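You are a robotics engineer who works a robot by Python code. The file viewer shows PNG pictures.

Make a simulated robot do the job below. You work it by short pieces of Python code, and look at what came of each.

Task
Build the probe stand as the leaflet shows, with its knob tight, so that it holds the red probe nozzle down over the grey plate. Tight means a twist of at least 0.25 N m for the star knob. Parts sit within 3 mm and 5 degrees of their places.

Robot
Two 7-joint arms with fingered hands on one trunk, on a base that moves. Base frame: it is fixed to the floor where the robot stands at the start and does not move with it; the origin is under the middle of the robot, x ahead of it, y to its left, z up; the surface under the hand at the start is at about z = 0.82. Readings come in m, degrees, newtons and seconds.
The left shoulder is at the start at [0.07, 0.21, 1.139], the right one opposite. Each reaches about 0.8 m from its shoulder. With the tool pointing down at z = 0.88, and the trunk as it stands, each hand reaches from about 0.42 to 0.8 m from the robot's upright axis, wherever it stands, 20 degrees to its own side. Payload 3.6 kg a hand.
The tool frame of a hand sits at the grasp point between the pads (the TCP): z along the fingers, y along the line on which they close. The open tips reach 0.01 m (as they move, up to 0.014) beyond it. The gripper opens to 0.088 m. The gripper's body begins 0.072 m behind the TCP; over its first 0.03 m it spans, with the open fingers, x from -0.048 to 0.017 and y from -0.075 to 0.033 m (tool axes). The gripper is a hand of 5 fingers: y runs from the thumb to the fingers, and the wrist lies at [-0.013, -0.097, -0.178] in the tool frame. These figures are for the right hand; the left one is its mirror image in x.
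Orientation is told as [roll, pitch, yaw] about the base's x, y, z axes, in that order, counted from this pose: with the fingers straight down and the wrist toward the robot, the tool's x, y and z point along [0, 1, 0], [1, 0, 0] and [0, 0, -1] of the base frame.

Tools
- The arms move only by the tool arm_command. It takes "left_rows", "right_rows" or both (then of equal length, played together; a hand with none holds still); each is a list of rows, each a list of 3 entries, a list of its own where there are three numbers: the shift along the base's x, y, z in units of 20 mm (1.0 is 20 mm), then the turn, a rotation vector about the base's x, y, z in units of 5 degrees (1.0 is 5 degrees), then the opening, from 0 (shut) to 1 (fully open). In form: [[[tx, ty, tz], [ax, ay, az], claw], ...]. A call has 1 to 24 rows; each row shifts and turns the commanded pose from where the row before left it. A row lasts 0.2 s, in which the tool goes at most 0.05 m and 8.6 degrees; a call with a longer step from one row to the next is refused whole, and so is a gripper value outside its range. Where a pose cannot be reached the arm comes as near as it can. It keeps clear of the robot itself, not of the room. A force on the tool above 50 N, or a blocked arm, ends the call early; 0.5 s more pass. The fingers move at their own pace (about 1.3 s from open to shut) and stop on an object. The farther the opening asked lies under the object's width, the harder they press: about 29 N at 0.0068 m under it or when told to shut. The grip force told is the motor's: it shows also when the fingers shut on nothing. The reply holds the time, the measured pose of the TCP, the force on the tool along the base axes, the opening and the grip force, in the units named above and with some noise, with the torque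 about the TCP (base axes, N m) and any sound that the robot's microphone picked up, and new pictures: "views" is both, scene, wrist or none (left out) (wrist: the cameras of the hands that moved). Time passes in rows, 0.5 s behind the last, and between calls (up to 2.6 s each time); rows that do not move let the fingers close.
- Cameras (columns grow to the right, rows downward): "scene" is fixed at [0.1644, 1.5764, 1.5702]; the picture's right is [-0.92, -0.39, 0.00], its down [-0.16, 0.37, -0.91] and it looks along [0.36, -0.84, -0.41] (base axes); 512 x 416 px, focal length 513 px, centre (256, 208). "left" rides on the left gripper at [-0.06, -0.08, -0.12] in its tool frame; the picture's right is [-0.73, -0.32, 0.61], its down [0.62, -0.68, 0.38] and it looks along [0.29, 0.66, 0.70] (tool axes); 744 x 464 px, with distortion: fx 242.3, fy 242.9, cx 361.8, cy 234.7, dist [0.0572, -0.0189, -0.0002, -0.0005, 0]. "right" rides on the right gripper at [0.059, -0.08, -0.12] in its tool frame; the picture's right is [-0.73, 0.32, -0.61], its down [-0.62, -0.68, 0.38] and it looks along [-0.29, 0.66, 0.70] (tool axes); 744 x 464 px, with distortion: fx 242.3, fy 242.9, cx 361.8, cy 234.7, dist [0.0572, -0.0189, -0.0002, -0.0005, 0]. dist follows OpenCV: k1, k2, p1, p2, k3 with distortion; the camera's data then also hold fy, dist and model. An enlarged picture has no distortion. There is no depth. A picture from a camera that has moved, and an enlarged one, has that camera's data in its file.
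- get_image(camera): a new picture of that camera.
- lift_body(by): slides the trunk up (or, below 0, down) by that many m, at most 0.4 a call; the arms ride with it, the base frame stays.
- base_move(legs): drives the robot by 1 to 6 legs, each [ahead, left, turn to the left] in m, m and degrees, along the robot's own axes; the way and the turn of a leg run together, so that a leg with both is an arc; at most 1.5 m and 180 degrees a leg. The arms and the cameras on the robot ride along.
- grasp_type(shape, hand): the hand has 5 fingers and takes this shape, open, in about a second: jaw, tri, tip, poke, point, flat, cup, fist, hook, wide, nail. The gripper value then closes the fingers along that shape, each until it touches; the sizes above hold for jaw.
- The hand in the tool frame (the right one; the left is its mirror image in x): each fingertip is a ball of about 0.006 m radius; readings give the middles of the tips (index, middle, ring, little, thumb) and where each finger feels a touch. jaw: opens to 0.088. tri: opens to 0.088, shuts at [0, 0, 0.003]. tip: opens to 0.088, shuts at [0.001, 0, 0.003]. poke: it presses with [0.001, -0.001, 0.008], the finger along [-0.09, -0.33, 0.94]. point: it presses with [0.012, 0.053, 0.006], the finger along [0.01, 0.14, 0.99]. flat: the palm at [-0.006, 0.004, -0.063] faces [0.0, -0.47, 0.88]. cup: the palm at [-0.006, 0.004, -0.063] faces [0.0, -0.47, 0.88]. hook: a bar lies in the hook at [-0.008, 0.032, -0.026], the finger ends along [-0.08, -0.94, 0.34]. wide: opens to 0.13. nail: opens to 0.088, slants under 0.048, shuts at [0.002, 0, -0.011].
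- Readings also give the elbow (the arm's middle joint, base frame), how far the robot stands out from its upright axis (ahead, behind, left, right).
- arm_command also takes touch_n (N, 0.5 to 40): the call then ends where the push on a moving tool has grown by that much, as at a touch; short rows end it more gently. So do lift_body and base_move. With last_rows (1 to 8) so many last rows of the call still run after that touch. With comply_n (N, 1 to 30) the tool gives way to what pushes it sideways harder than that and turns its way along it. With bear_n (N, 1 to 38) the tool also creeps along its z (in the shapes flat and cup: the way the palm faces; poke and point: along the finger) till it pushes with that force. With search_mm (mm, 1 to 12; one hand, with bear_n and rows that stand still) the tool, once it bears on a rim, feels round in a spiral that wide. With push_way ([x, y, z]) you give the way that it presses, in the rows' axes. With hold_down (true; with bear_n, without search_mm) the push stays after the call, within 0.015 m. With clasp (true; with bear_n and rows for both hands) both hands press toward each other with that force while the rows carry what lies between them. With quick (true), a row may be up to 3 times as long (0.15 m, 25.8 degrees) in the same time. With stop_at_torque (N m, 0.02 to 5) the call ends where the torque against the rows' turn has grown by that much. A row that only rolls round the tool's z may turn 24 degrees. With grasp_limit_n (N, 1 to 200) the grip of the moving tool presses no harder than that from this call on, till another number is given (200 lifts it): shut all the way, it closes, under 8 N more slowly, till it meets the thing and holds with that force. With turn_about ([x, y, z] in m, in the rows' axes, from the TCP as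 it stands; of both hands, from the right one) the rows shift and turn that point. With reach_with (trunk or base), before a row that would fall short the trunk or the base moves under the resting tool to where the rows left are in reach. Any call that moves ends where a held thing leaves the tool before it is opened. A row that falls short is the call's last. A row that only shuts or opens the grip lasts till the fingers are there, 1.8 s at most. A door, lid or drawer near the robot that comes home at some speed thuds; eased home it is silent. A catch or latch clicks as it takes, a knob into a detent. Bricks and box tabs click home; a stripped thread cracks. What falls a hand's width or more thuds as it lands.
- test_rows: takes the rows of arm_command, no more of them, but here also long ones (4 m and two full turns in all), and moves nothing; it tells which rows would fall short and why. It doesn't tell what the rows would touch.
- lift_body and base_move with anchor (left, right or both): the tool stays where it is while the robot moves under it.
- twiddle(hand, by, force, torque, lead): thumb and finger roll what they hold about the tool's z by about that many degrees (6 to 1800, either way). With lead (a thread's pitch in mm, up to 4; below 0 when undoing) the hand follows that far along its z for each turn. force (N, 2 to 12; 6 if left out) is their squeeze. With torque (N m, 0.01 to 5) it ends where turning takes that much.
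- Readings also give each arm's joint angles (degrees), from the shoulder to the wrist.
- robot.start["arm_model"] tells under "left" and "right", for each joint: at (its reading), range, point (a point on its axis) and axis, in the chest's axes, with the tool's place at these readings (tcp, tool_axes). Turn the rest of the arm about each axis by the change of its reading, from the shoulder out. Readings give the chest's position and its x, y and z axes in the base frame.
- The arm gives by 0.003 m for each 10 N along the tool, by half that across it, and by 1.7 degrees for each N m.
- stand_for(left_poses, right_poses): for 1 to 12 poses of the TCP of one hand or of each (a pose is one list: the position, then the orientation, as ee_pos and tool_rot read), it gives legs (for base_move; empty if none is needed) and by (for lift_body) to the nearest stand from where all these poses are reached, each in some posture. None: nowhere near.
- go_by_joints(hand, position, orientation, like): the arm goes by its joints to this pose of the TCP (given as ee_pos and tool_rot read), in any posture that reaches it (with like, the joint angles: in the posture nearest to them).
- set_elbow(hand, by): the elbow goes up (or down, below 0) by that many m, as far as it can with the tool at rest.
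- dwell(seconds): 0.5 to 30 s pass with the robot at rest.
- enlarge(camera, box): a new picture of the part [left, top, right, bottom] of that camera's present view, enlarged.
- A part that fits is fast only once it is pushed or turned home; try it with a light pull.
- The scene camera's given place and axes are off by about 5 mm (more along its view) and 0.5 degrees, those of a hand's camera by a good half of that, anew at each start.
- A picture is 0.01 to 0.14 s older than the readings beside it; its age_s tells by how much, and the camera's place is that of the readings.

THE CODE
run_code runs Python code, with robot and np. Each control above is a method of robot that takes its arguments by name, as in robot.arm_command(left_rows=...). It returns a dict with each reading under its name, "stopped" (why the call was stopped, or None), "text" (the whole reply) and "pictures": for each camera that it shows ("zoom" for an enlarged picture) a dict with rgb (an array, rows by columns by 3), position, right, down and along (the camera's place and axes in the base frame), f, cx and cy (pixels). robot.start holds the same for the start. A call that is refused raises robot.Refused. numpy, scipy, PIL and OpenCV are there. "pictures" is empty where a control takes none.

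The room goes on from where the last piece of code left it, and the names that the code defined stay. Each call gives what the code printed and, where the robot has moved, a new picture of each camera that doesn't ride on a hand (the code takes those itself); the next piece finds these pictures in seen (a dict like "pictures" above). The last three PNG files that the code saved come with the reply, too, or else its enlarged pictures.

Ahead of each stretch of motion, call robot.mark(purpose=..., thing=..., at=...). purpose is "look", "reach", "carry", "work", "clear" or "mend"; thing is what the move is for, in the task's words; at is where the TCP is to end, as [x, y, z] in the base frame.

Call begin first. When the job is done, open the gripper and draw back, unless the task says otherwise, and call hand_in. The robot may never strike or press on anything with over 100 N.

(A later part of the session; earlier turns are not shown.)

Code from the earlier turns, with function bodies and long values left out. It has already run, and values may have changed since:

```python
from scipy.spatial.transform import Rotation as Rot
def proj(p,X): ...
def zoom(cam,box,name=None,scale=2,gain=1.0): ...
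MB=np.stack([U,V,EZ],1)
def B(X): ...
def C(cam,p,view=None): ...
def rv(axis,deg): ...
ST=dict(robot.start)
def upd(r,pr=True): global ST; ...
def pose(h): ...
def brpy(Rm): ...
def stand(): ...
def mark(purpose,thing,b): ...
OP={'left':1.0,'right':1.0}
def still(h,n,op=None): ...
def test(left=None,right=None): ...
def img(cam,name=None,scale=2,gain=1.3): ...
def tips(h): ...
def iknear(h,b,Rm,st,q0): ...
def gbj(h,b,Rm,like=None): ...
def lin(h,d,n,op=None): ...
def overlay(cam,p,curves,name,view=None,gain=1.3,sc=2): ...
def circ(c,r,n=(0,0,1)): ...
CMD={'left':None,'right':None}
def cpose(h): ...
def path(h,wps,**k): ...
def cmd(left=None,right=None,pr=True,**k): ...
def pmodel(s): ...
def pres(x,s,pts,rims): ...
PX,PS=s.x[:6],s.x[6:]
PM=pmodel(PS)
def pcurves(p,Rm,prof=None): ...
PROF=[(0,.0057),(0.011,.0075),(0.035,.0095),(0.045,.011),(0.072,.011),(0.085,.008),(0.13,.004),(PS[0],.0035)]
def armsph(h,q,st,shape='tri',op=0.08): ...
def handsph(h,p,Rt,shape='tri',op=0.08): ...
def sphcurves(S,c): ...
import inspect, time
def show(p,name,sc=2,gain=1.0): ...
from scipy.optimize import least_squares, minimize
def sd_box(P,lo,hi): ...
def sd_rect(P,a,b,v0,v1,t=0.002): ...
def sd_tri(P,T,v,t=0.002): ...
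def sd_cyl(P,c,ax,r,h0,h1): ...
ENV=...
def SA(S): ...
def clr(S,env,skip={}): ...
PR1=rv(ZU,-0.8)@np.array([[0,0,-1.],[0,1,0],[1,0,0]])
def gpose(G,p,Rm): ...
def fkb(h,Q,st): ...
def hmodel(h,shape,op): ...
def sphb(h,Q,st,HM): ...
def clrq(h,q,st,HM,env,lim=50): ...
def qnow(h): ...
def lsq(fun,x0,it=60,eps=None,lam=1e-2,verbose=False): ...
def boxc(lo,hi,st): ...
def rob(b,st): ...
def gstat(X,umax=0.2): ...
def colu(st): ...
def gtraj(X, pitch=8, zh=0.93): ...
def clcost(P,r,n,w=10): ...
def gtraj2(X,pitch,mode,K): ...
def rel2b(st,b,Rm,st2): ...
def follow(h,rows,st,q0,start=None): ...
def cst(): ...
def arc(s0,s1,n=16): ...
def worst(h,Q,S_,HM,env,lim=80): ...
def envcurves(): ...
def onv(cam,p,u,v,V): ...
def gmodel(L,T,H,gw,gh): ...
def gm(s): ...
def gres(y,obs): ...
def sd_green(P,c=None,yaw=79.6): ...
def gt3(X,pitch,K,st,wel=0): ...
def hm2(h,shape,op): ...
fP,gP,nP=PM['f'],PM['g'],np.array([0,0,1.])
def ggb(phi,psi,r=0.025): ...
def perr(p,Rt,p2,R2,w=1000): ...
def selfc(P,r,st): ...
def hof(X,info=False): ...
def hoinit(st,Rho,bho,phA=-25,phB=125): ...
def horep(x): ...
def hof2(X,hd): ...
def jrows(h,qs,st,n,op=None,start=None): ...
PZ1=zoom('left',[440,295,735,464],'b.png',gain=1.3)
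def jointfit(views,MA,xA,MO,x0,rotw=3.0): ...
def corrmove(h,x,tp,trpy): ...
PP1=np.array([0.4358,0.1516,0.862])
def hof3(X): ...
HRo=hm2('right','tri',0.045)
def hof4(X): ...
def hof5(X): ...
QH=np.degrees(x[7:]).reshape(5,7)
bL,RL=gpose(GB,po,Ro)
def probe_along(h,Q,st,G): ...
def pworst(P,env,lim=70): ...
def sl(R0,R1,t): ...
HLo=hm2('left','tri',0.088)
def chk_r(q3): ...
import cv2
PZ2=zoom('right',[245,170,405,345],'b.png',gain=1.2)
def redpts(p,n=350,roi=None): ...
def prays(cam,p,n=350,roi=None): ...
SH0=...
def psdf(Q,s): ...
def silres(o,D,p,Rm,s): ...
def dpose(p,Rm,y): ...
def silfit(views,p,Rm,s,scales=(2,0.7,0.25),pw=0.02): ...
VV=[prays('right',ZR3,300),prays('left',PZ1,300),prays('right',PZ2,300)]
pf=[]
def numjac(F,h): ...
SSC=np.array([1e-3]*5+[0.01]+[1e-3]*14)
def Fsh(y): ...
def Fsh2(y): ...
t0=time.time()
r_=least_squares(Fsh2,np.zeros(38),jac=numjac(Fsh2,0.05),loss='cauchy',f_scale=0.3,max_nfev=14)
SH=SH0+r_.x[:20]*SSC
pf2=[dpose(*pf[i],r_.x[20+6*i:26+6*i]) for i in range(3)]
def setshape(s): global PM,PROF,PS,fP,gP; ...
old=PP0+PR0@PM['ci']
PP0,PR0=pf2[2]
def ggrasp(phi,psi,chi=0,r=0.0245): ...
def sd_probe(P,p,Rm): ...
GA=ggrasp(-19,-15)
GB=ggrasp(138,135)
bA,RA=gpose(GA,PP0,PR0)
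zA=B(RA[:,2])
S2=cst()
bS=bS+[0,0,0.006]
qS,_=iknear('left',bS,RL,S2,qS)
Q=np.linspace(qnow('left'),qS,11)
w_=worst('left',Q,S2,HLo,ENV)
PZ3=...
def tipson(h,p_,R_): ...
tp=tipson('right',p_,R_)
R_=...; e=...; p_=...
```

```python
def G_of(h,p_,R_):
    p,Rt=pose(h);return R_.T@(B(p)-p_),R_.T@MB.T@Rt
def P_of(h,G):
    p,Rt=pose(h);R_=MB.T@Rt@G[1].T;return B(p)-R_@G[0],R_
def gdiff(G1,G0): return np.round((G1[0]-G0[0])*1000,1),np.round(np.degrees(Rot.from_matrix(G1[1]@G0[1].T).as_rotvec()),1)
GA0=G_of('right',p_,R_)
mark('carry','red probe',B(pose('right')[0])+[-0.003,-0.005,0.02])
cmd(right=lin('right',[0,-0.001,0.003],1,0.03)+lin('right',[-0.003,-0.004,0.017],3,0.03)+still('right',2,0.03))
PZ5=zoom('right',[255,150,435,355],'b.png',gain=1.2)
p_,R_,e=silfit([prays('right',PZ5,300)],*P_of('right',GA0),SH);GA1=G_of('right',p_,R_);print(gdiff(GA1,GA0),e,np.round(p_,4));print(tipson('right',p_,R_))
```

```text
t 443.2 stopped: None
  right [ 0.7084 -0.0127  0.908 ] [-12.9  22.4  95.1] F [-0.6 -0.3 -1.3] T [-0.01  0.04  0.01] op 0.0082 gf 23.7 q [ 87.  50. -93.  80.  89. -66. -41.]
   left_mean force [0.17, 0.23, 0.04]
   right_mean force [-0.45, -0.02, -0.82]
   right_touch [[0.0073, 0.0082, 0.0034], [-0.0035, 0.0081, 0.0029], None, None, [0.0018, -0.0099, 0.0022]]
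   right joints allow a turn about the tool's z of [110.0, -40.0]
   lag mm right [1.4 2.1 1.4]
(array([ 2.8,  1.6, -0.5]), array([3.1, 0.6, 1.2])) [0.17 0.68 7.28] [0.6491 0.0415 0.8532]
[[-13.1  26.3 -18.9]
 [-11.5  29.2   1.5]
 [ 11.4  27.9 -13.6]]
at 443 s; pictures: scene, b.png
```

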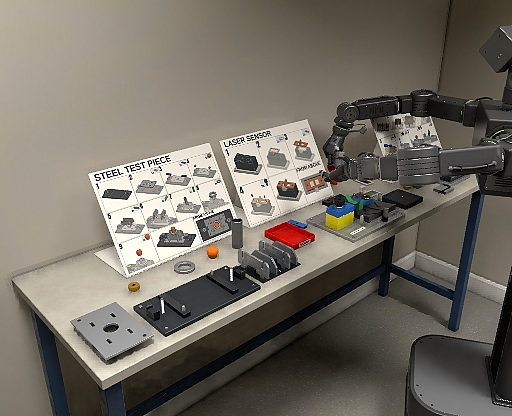

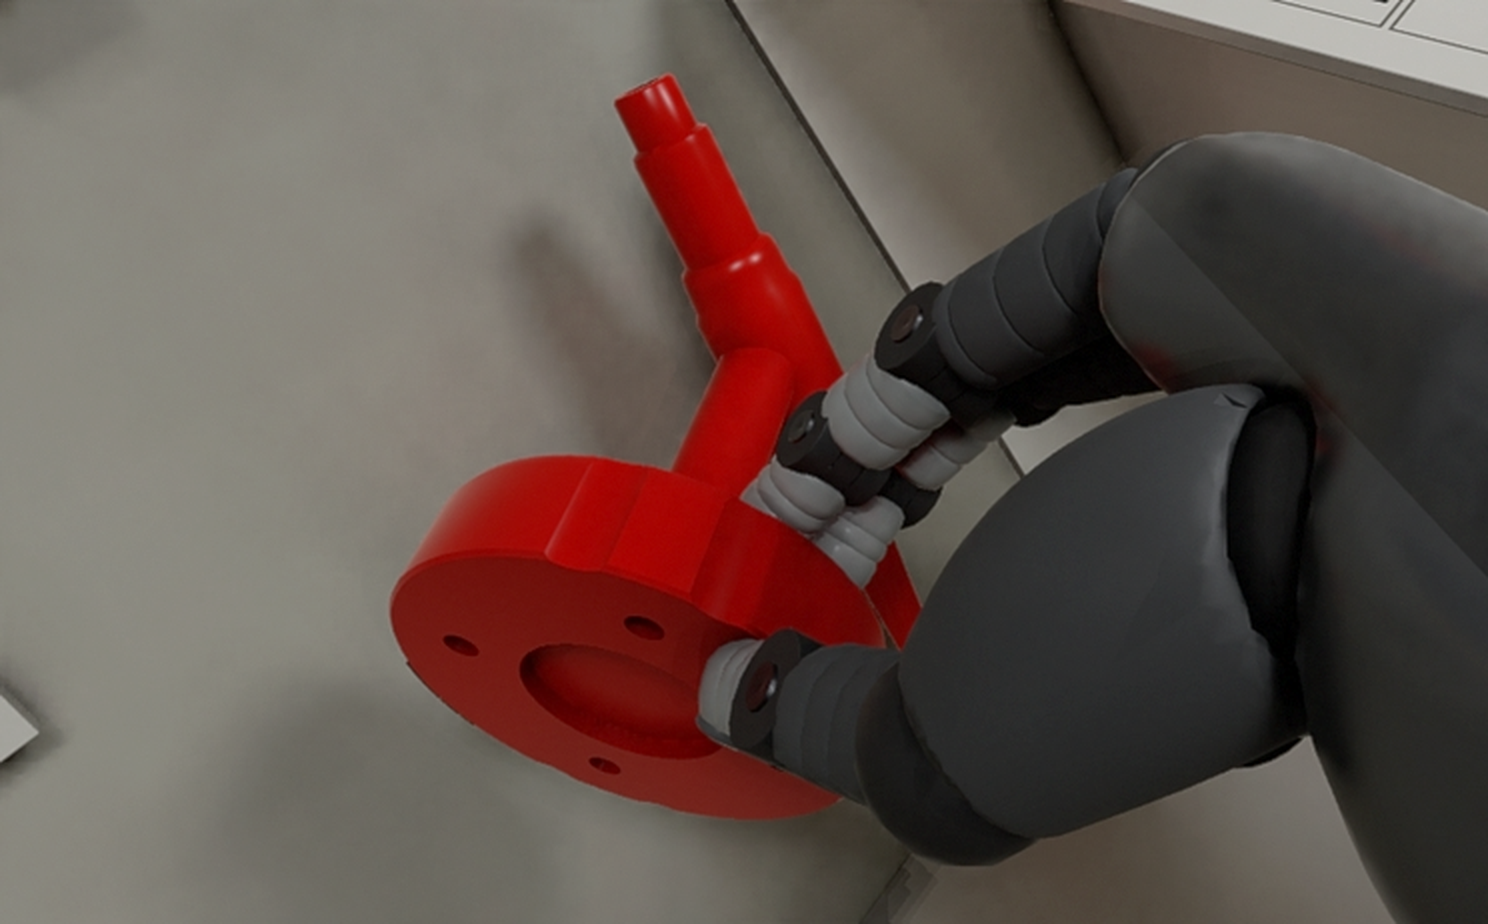

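```python
PSP2=np.array([[a,0,0] for a in np.linspace(0,0.163,12)]+[PM['ci']+0.008*fP+0.03*(np.cos(a)*gP+np.sin(a)*nP) for a in np.arange(0,6.2,0.39)]+[PM['ci']-t*fP for t in(0.01,0.025,0.04)])
S2=cst();bl0,Rl0=B(pose('left')[0]),pose('left')[1];uB=B(Rl0[:,2])
Rho=MB.T@Rl0@GB[1].T;pho=bl0+0.04*uB-Rho@GB[0];GA=GA1;bR,RR=gpose(GA,pho,Rho);print(np.round(bR,3),np.round(pho+Rho@PM['ci'],3))
SL_=sphb('left',qnow('left'),S2,HLo);Rr0=cpose('right')[1];RA2=MB@rv([0,1,0],-10)@MB.T@Rr0
qE,_=iknear('right',bR,RR,S2,QH[1]);q2,_=iknear('right',[0.668,-0.035,0.965],RA2,S2,qnow('right'))
for fr,bm in((0.45,[0.59,0.045,1.01]),(0.45,[0.60,0.04,1.005])):
    Rm_=MB@fkb('right',q2+(qE-q2)*fr,S2)[1][0]
    W4=[([0.668,-0.035,0.965],RA2,None),(bm,Rm_,None),(bR,RR,None)];r4=path('right',W4,w=7.5,v=0.03);q4=follow('right',r4,S2,qnow('right'));chk_r(q4)
```

```text
[0.591 0.201 1.042] [0.578 0.229 1.035]
28 [ 89.  39. -87.  75. 126. -60.  96.] margin [75. 62. 54. 43. 38.  6. 76.] {'plate': (46, 11, 16), 'laserleaf': (51, 5, 6), 'rest': (56, 11, 23), 'wall': (68, 11, 0)} {'laserleaf': (42, 'knuck', 0)}
  probe-left [95. 92. 90. 79. 68. 58. 51. 45. 39. 32.]
  right-left [146. 137. 128. 119. 110. 102.  94.  87.  80.  78.]
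28 [ 89.  39. -87.  75. 126. -60.  96.] margin [75. 62. 54. 43. 38.  7. 76.] {'laserleaf': (45, 5, 7), 'plate': (46, 11, 17), 'rest': (56, 11, 23), 'wall': (67, 11, 0)} {'laserleaf': (42, 'knuck', 0)}
  probe-left [103. 101.  94.  81.  70.  60.  51.  45.  39.  32.]
  right-left [153. 143. 133. 124. 114. 105.  97.  88.  81.  78.]
at 443 s; pictures: none, as the robot has not moved
```

```python
bm=[0.592,0.045,1.012];W4=[([0.668,-0.035,0.965],RA2,None),(bm,Rm_,None)]
r4=path('right',W4,w=7,v=0.03);q4=follow('right',r4,S2,qnow('right'));chk_r(q4);t=test(right=r4)
if 'every row' in t['text']:
    mark('carry','red probe',bm);cmd(right=r4)
    PZ5=zoom('right',[255,150,435,355],'b.png',gain=1.2)
    p_,R_,e=silfit([prays('right',PZ5,300)],*P_of('right',GA1),SH);GA2=G_of('right',p_,R_);print(gdiff(GA2,GA1),e,np.round(p_,4));print(tipson('right',p_,R_))
```

```text
16 [ 94.  56. -87.  95. 103. -71.  29.] margin [ 74.  76.  54.  43.  61.   6. 133.] {'laserleaf': (55, 5, 9), 'wall': (67, 11, 0)} {'laserleaf': (42, 'knuck', 0)}
  probe-left [222. 211. 200. 188. 176. 164. 151. 137. 126. 121.]
  right-left [255. 253. 248. 242. 235. 227. 218. 207. 197. 191.]
test: every row is in reach
right fingertips at the last pose, as now bent (base frame): [[0.563, -0.19, 1.009], [0.567, -0.2, 1.006], [0.585, -0.232, 1.056], [0.589, -0.242, 1.056], [0.545, -0.205, 1.016]]
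t 447.1 stopped: None
  right [0.5911 0.046  1.0137] [21.5 17.4 51.4] F [-0.7  0.7 -0.5] T [-0.02 -0.01 -0.02] op 0.0093 gf 25.1 q [101.  56. -95.  96. 106. -68.  28.]
   right_touch [[0.0034, 0.0064, 0.0029], [-0.0095, 0.0091, 0.0032], None, None, [-0.0057, -0.0102, 0.0022]]
   right joints allow a turn about the tool's z of [80.0, -60.0]
   lag mm right [-0.9  1.   1.7]
(array([-4.8, -0.8,  0.6]), array([ 7. , -1. , 10.1])) [0.26 1.21 7.44] [0.5728 0.1369 1.0034]
[[-14.1  27.9 -19.6]
 [-14.1  30.9   6.7]
 [  9.9  28.8  -9.2]]
at 447 s; pictures: scene, b.png
```

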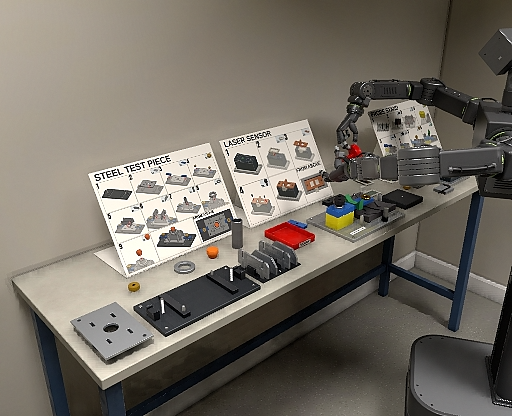

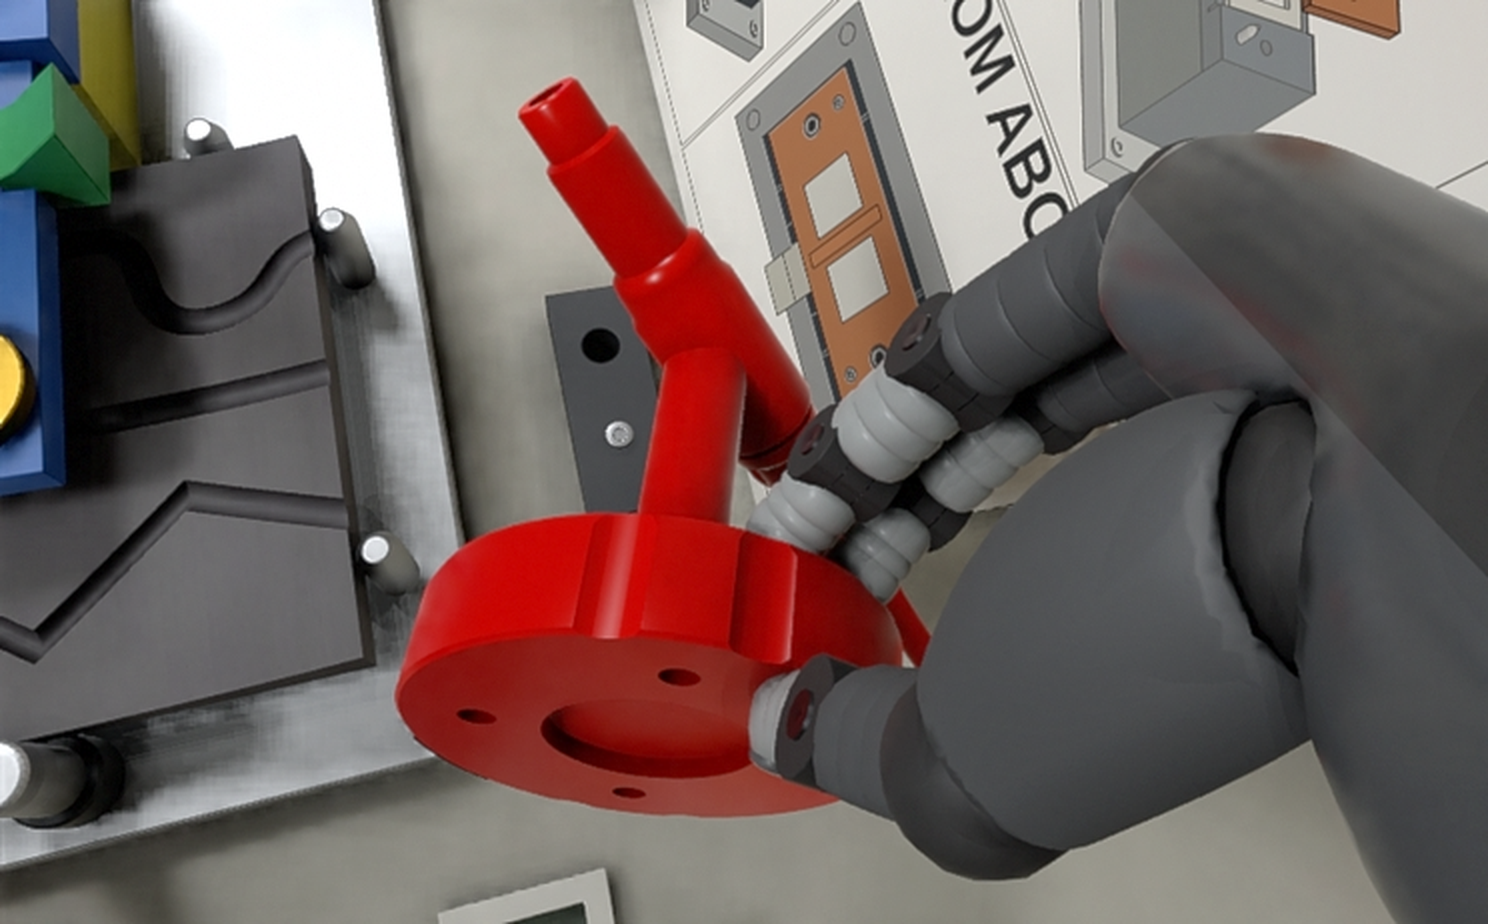

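```python
print(ST['right_fingertips'],ST['right_touch'])
def holes(p_,R_): return [(circ(p_+R_@PM[k],0.0025,R_@fP),(255,255,255)) for k in('btop','btail','bnoz','bfar')]
overlay('right',PZ5,pcurves(p_,R_,PROF)+holes(p_,R_)+[(circ(t_,0.006,t_-B(PZ5['position'])),(0,0,255)) for t_ in tips('right')[[0,1,4]]],'a.png',gain=1.2)
for G_ in(GA0,GA1,GA2): print('f in tool',np.round(G_[1].T@fP,3),'ci',np.round(G_[1].T@(PM['ci']+SH[3]/2*fP-G_[0])*1000,1))
print('gravity in tool',np.round(pose('right')[1].T@[0,0,-1],2))
img('left','l.png',2,1.3);zoom('scene',[320,110,390,180],'c.png',gain=1.3)
```

```text
[[0.0043, 0.0087, 0.0036], [-0.0089, 0.0124, 0.0044], [-0.0217, -0.0035, -0.0552], [-0.0306, -0.0053, -0.0591], [-0.0072, -0.0128, 0.0012]] [[0.0034, 0.0064, 0.0029], [-0.0095, 0.0091, 0.0032], None, None, [-0.0057, -0.0102, 0.0022]]
f in tool [-0.028 -1.    -0.001] ci [ 3.1 -4.6 30.1]
f in tool [-0.065 -0.997 -0.041] ci [ 6.1 -3.8 29.6]
f in tool [-0.27  -0.959 -0.091] ci [ 1.  -7.5 30.1]
gravity in tool [-0.35  0.3   0.89]
at 447 s; pictures: a.png, l.png, c.png
```

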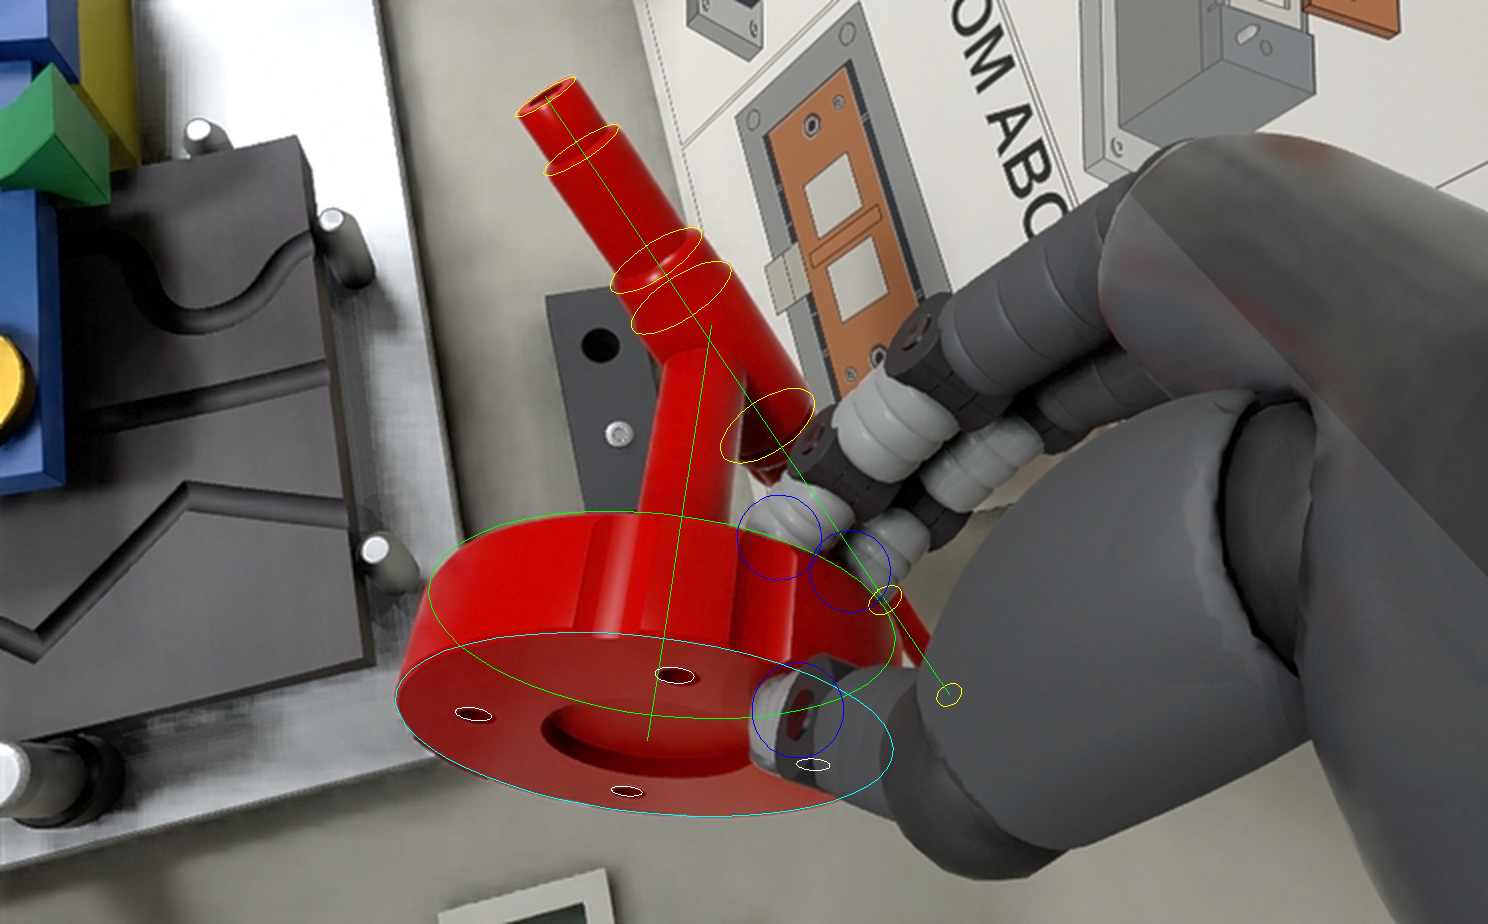

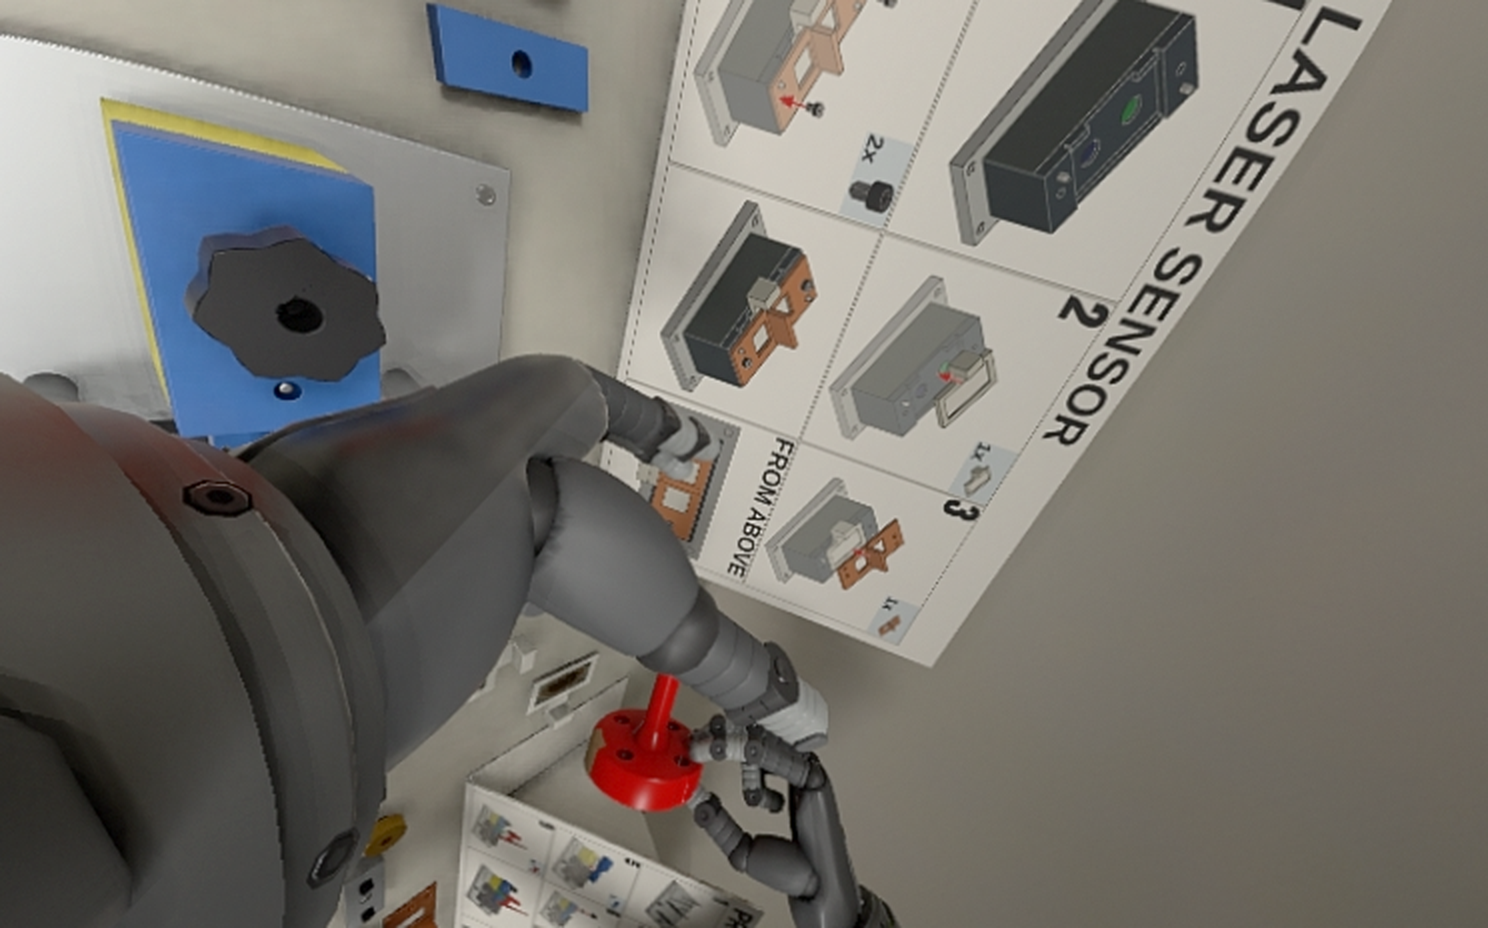

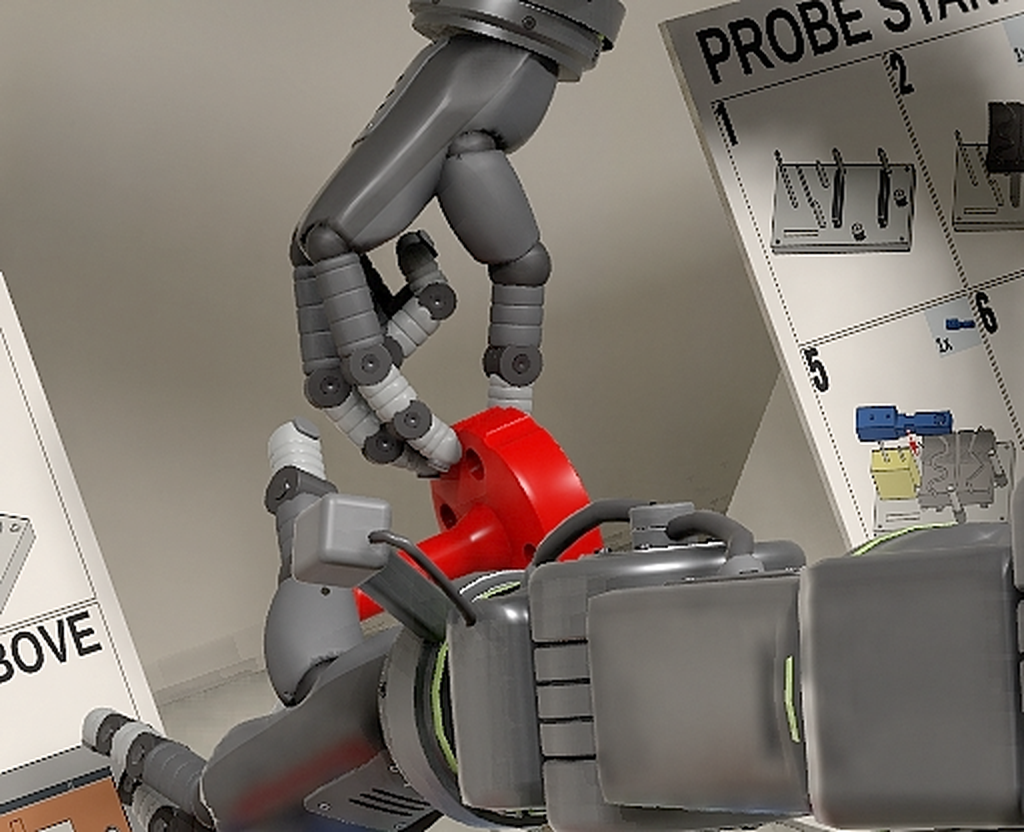

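```python
mark('mend','red probe',B(pose('right')[0]))
cmd(right=still('right',3),grasp_limit_n=12)
print(ST['right_fingertips'])
PZ5=zoom('right',[255,150,435,355],'b.png',gain=1.2)
p_,R_,e=silfit([prays('right',PZ5,300)],*P_of('right',GA2),SH);GA3=G_of('right',p_,R_);print(e,np.round(p_,4));print(tipson('right',p_,R_))
def ginfo(G_): print('f in tool',np.round(G_[1].T@fP,3),'g',np.round(G_[1].T@gP,3),'centre',np.round(G_[1].T@(PM['ci']+SH[3]/2*fP-G_[0])*1000,1))
ginfo(GA2);ginfo(GA3)
```

```text
t 448.3 stopped: None
  right [0.5915 0.0461 1.0135] [21.5 17.4 51.4] F [ 0.7 -0.8 -1. ] T [-0.03  0.01 -0.02] op 0.0113 gf 11.7 q [101.  55. -95.  96. 106. -68.  28.]
   left_mean force [0.13, -0.16, -0.31]
   right_mean force [0.1, 0.05, -0.71]
   right_touch [[0.0072, 0.0062, 0.0033], [-0.0085, 0.0084, 0.0036], None, None, [-0.001, -0.0108, 0.0022]]
   right joints allow a turn about the tool's z of [80.0, -60.0]
   lag mm right [-0.5  1.1  1.5]
[[0.0066, 0.01, 0.0028], [-0.0076, 0.0106, 0.0047], [-0.0217, -0.0035, -0.0552], [-0.0306, -0.0053, -0.0591], [-0.0019, -0.0152, 0.0019]]
[0.25 0.72 7.29] [0.5854 0.1393 0.9978]
[[-15.   28.7 -22.1]
 [-14.1  29.8   6.2]
 [ 11.   28.4 -10.7]]
f in tool [-0.27  -0.959 -0.091] g [-0.902  0.218  0.374] centre [ 1.  -7.5 30.1]
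f in tool [-0.113 -0.992 -0.057] g [-0.935  0.086  0.344] centre [ 3.8 -6.4 30.5]
at 448 s; pictures: scene, b.png
```

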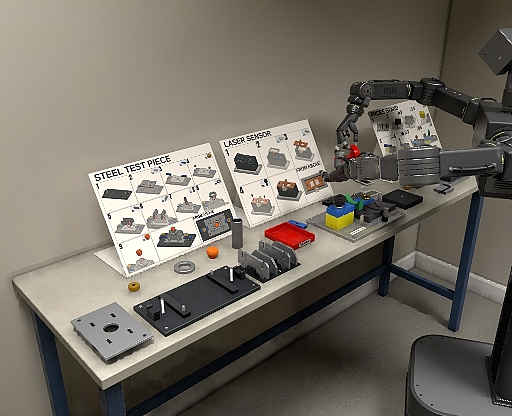

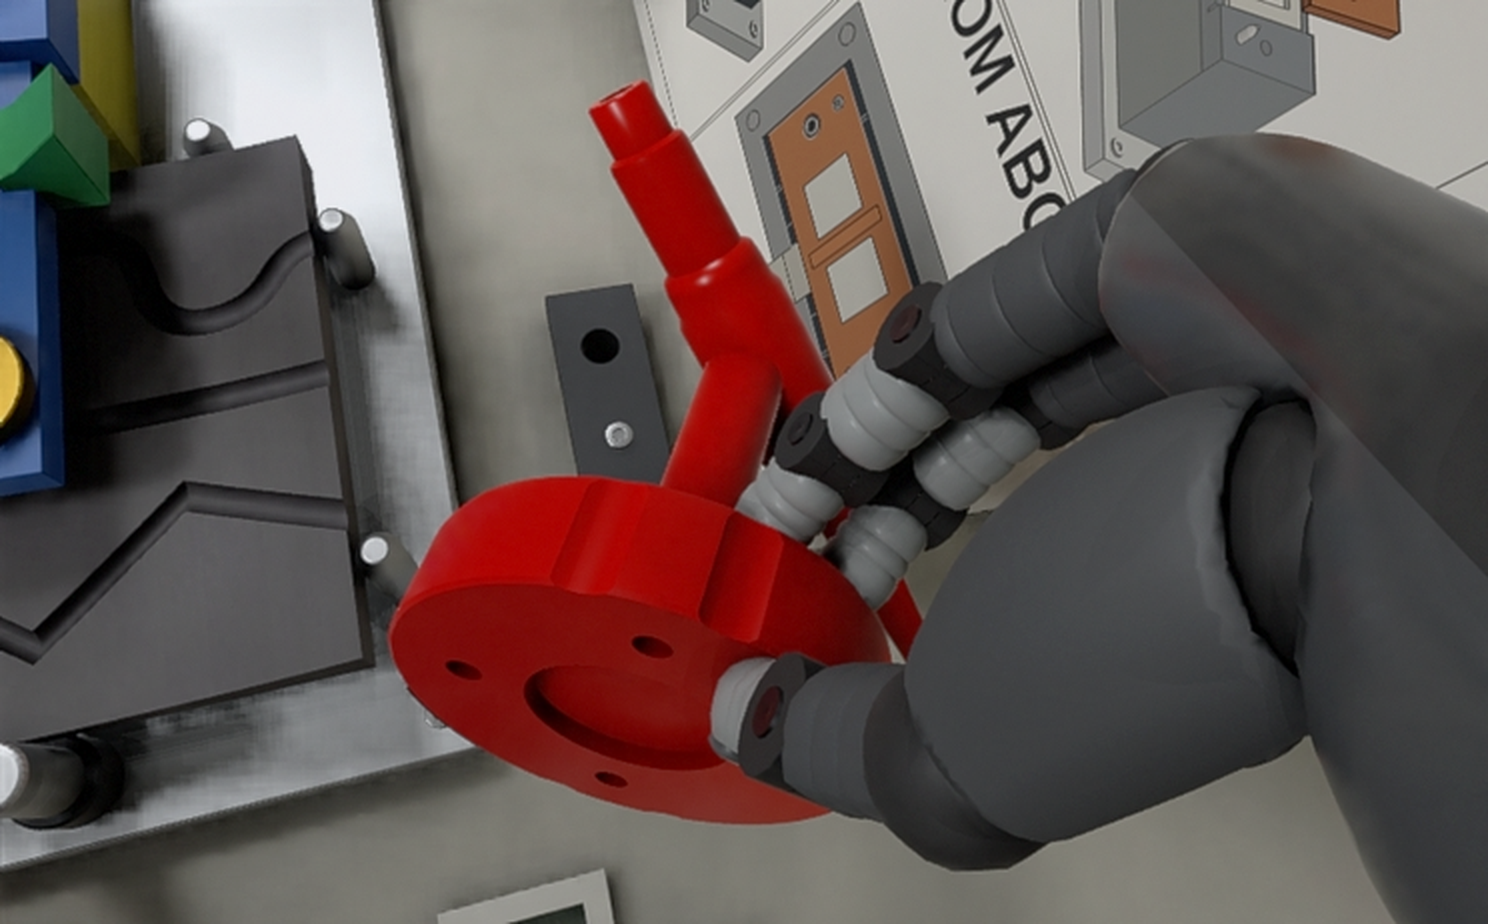

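```python
HL35=hm2('left','tri',0.04);HL12=hm2('left','tri',0.014)
def handvsprobe(G,HM):
    P=G[0]+HM[0]@G[1].T;d=psdf(P,SH)-HM[1];d=np.where([n in('tip',) for n in HM[2]],1,d);tl=np.where(P[:,1]<0.045,d,1);i=tl.argmin();return round(tl[i]*1000),HM[2][i]
def handvshand(G1,H1,G2,H2):
    P1=G1[0]+H1[0]@G1[1].T;P2=G2[0]+H2[0]@G2[1].T;return round((np.linalg.norm(P1[:,None]-P2[None],axis=2)-H1[1][:,None]-H2[1]).min()*1000)
for phi,psi in((138,135),(130,98),(138,100),(145,102),(140,172)):
    G_=ggrasp(phi,psi,r=0.023);print(phi,psi,handvsprobe(G_,HL35),handvsprobe(G_,HL12),handvshand(G_,HL35,GA3,hm2('right','tri',0.035)))
GB=ggrasp(136,100,r=0.023);GA=GA3
Rho=MB.T@Rl0@GB[1].T;pho=bl0+0.04*uB-Rho@GB[0];bR,RR=gpose(GA,pho,Rho);print(np.round(bR,3),np.round(pho+Rho@PM['ci'],3),np.round(Rho@fP,2),'gravity in right tool',np.round(RR.T@[0,0,-1],2))
r4=path('right',[(bR,RR,None)],w=6.5,v=0.03);q4=follow('right',r4,S2,qnow('right'));chk_r(q4)
bI,RI=gpose(GB,PP1,PR1);qI,_=iknear('left',bI,RI,S2,QH[3]);print(np.round(bI,3),np.round(brpy(RI)),np.round(qI),clrq('left',qI,S2,HL35,ENV))
```

```text
138 135 (18, 'fing') (8, 'fing') 33
130 98 (9, 'fing') (8, 'fing') 24
138 100 (10, 'fing') (8, 'fing') 26
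145 102 (11, 'fing') (8, 'fing') 27
140 172 (18, 'fing') (8, 'fing') 35
[0.592 0.215 1.043] [0.578 0.242 1.038] [-0.38 -0.2   0.9 ] gravity in right tool [-0.31  0.94  0.15]
17 [ 94.  36. -96.  73. 132. -57.  98.] margin [70. 59. 51. 50. 32. 13. 74.] {'plate': (49, 11, 5), 'laserleaf': (55, 0, 13), 'rest': (55, 11, 11)} {}
  probe-left [89. 78. 68. 59. 52. 46. 42. 36. 25. 19.]
  right-left [129. 121. 113. 106.  99.  93.  86.  79.  73.  71.]
[0.43  0.211 0.957] [ 46.  15. -91.] [ 101.   45. -110.  122.   80.  -31.  -60.] {'rest': (29, 'tip'), 'arm': (40, 'tip'), 'knob': (43, 'tip')}
at 448 s; pictures: none, as the robot has not moved
```

```python
SL_=sphb('left',qnow('left'),S2,hm2('left','tri',0.046));chk_r(q4)
lr=still('left',len(r4),0.52);t=test(left=lr,right=r4)
if 'every row' in t['text']:
    mark('carry','red probe',bR);cmd(left=lr,right=r4);print(ST['right_fingertips'])
    PZ5=zoom('right',[255,150,435,355],'b.png',gain=1.2);PL1=zoom('left',[290,130,560,400],'c.png',gain=1.2)
    p_,R_,e=silfit([prays('right',PZ5,300)],*P_of('right',GA3),SH);GA4=G_of('right',p_,R_);print(e,np.round(p_,4));print(tipson('right',p_,R_));ginfo(GA4)
```

```text
17 [ 94.  36. -96.  73. 132. -57.  98.] margin [70. 59. 51. 50. 32. 13. 74.] {'plate': (49, 11, 5), 'laserleaf': (55, 0, 13), 'rest': (55, 11, 11)} {}
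  probe-left [82. 69. 58. 48. 39. 31. 25. 22. 20. 19.]
  right-left [126. 118. 111. 104.  97.  90.  83.  76.  70.  67.]
test: every row is in reach
left fingertips at the last pose, as now bent (base frame): [[0.604, 0.025, 0.986], [0.595, 0.016, 0.979], [0.532, 0.045, 1.011], [0.522, 0.042, 1.008], [0.555, 0.02, 1.071]]
right fingertips at the last pose, as now bent (base frame): [[0.637, -0.043, 1.037], [0.623, -0.046, 1.031], [0.62, -0.105, 1.05], [0.611, -0.111, 1.048], [0.62, -0.044, 1.058]]
t 452.9 stopped: None
  left [0.5171 0.2581 1.0254] [-126.6   64.6   27. ] F [ 0.5 -0.1  0. ] T [-0.01 -0.    0.  ] op 0.0459 gf 0.1 q [ 100.   46. -116.  116.    2.  -20. -108.]
  right [0.5944 0.2146 1.0451] [65.5 69.6 14. ] F [-0.4 -0.2 -0.9] T [-0.02 -0.01  0.  ] op 0.0111 gf 12.2 q [ 96.  36. -96.  74. 133. -57.  99.]
   right_touch [[0.0076, 0.0064, 0.003], [-0.0078, 0.0063, 0.003], None, None, [0.0002, -0.0109, 0.0032]]
   left joints allow a turn about the tool's z of [190.0, -320.0]
   right joints allow a turn about the tool's z of [30.0, -150.0]
   lag mm left [-0.2  0.4 -0.1]
   lag mm right [2.3 0.  1.9]
[[0.0066, 0.01, 0.0028], [-0.008, 0.0108, 0.0025], [-0.0217, -0.0035, -0.0552], [-0.0306, -0.0053, -0.0591], [0.0005, -0.0143, 0.0022]]
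[ 0.8   8.53 25.75] [0.6482 0.2675 0.9896]
[[-16.2  29.6 -23. ]
 [-16.8  32.5   3.7]
 [  8.2  29.6 -11.9]]
f in tool [-0.016 -0.999 -0.033] g [-0.943  0.004  0.332] centre [ 4.5 -7.1 31.8]
at 453 s; pictures: scene, b.png, c.png
```

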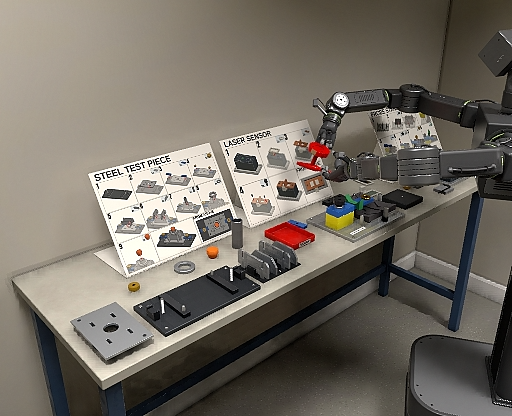

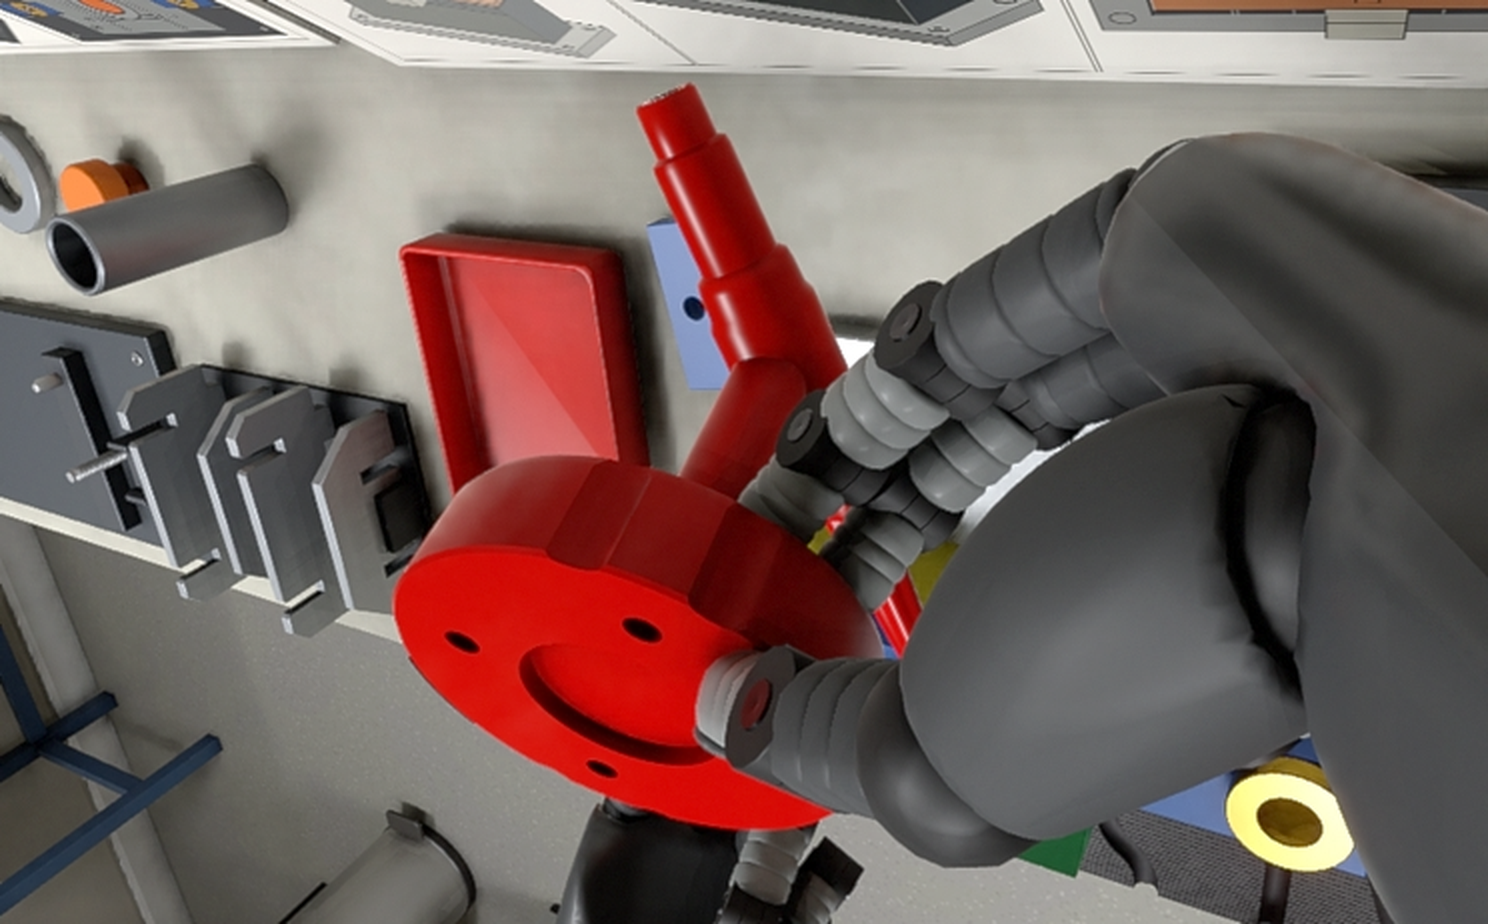

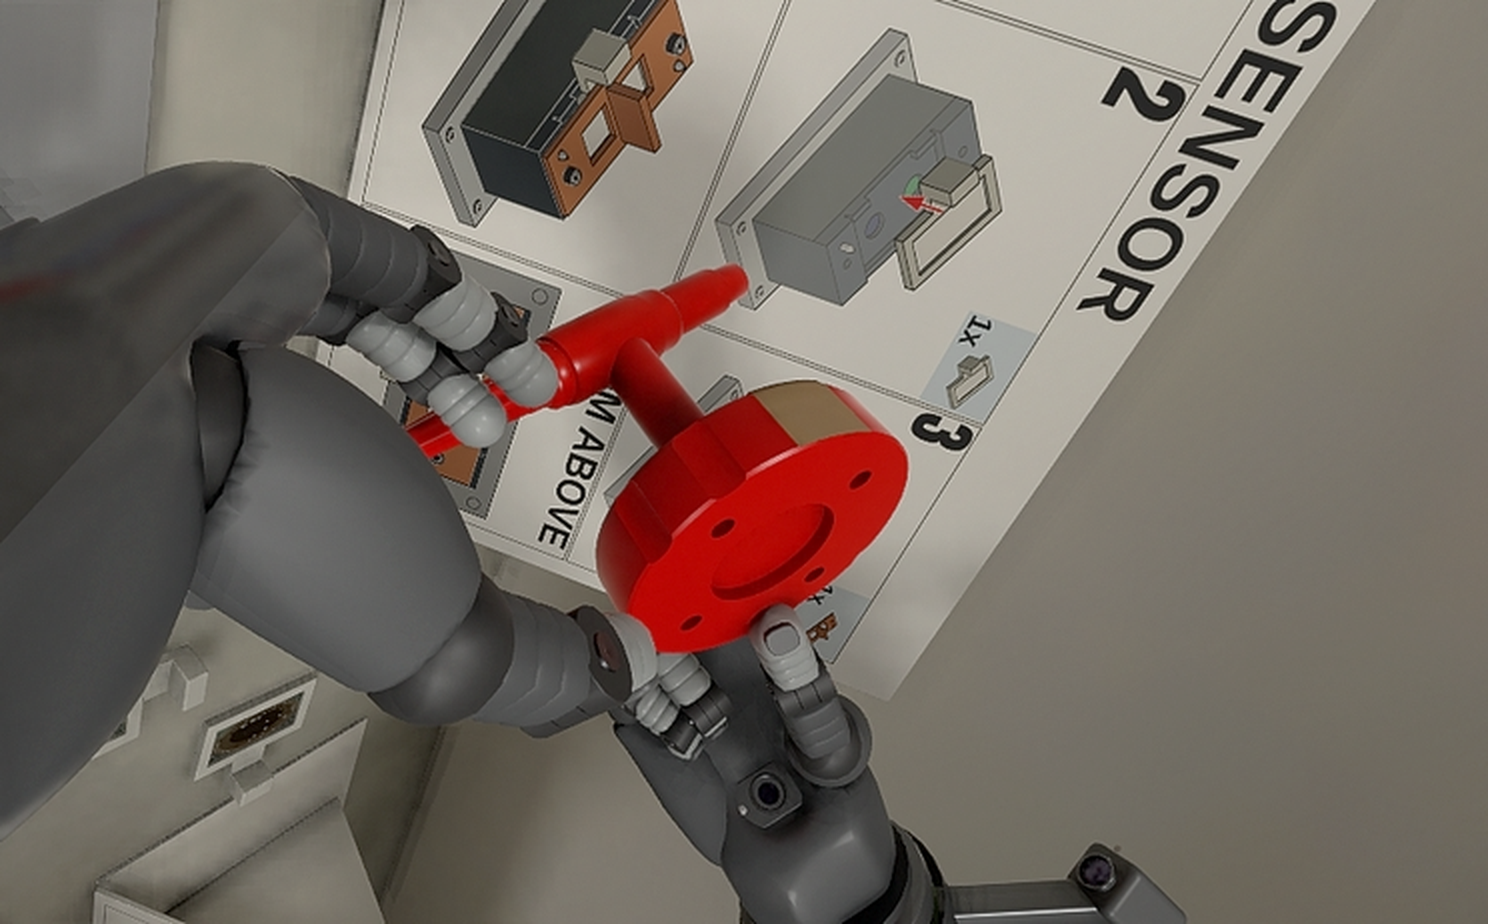

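```python
def roimask(cam,p,p_,R_,m=0.005):
    c=C(cam,p);H_,W_=p['rgb'].shape[:2];M=np.zeros((H_,W_),np.uint8);an=np.linspace(0,6.28,24)
    def hull(pts_): cv2.fillConvexPoly(M,cv2.convexHull(np.round(proj(c,(p_+pts_@R_.T)@MB.T)).astype(np.int32)),1)
    ring=lambda c0,e1,e2,r:c0+r*(np.outer(np.cos(an),e1)+np.outer(np.sin(an),e2))
    ey=np.array([0,1.,0]);ex=np.array([1.,0,0])
    hull(np.r_[ring(-m*ex,ey,nP,0.008+m),ring(0.06*ex,ey,nP,0.012+m),ring((0.163+m)*ex,ey,nP,0.004+m)])
    hull(np.r_[ring(PM['ci']-m*fP,gP,nP,0.036+m),ring(PM['cb']+m*fP,gP,nP,0.036+m)]);hull(np.r_[ring(PM['ci'],gP,nP,0.009+m),ring(PM['ci']-0.06*fP,gP,nP,0.009+m)]);return M
def pfit(cams,p_,R_,m=0.005,n=300):
    return silfit([prays(cam,p,n,roimask(cam,p,p_,R_,m)) for cam,p in cams],p_,R_,SH)
pR,RR_,e=pfit([('right',PZ5)],p_,R_,0.002);print('right',np.round(pR+RR_@PM['ci'],4),e);GA4=G_of('right',pR,RR_);print(tipson('right',pR,RR_));ginfo(GA4)
pL,RL_,e=pfit([('left',PL1)],pR,RR_,0.008);print('left ',np.round(pL+RL_@PM['ci'],4),e,np.round(np.degrees(Rot.from_matrix(RL_@RR_.T).as_rotvec()),1))
pB,RB_,e=pfit([('left',PL1),('right',PZ5)],pR,RR_,0.005);print('both ',np.round(pB+RB_@PM['ci'],4),e,np.round(np.degrees(Rot.from_matrix(RB_@RR_.T).as_rotvec()),1))
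overlay('left',PL1,pcurves(pL,RL_,PROF)+holes(pL,RL_)+[(circ(t_,0.006,t_-B(PL1['position'])),(0,0,255)) for t_ in list(tips('right')[[0,1,4]])+list(tips('left')[[0,1,4]])],'a.png',gain=1.2)
bL,RL=gpose(GB,pL,RL_);print(np.round(bL,4),np.round(bL-B(pose('left')[0]),4),np.round(np.degrees(Rot.from_matrix(RL@pose('left')[1].T).as_rotvec()),1))
```

```text
right [0.5793 0.2429 1.0407] [0.48 2.84 8.52]
[[-16.2  29.6 -22.3]
 [-16.8  32.5   4.3]
 [  8.2  29.6 -11.1]]
f in tool [-0.012 -0.999 -0.033] g [-0.945  0.001  0.328] centre [ 4.8 -7.1 31.8]
left  [0.5742 0.2471 1.0385] [0.47 1.07 4.19] [ 0.4 -0.2 -1.8]
both  [0.5758 0.2465 1.0379] [0.77 2.8  7.95] [ 0.   0.3 -2.3]
[0.5474 0.2449 1.0378] [ 0.0303 -0.0132  0.0124] [-2.5  4.8 -2.3]
at 453 s; pictures: a.png
```

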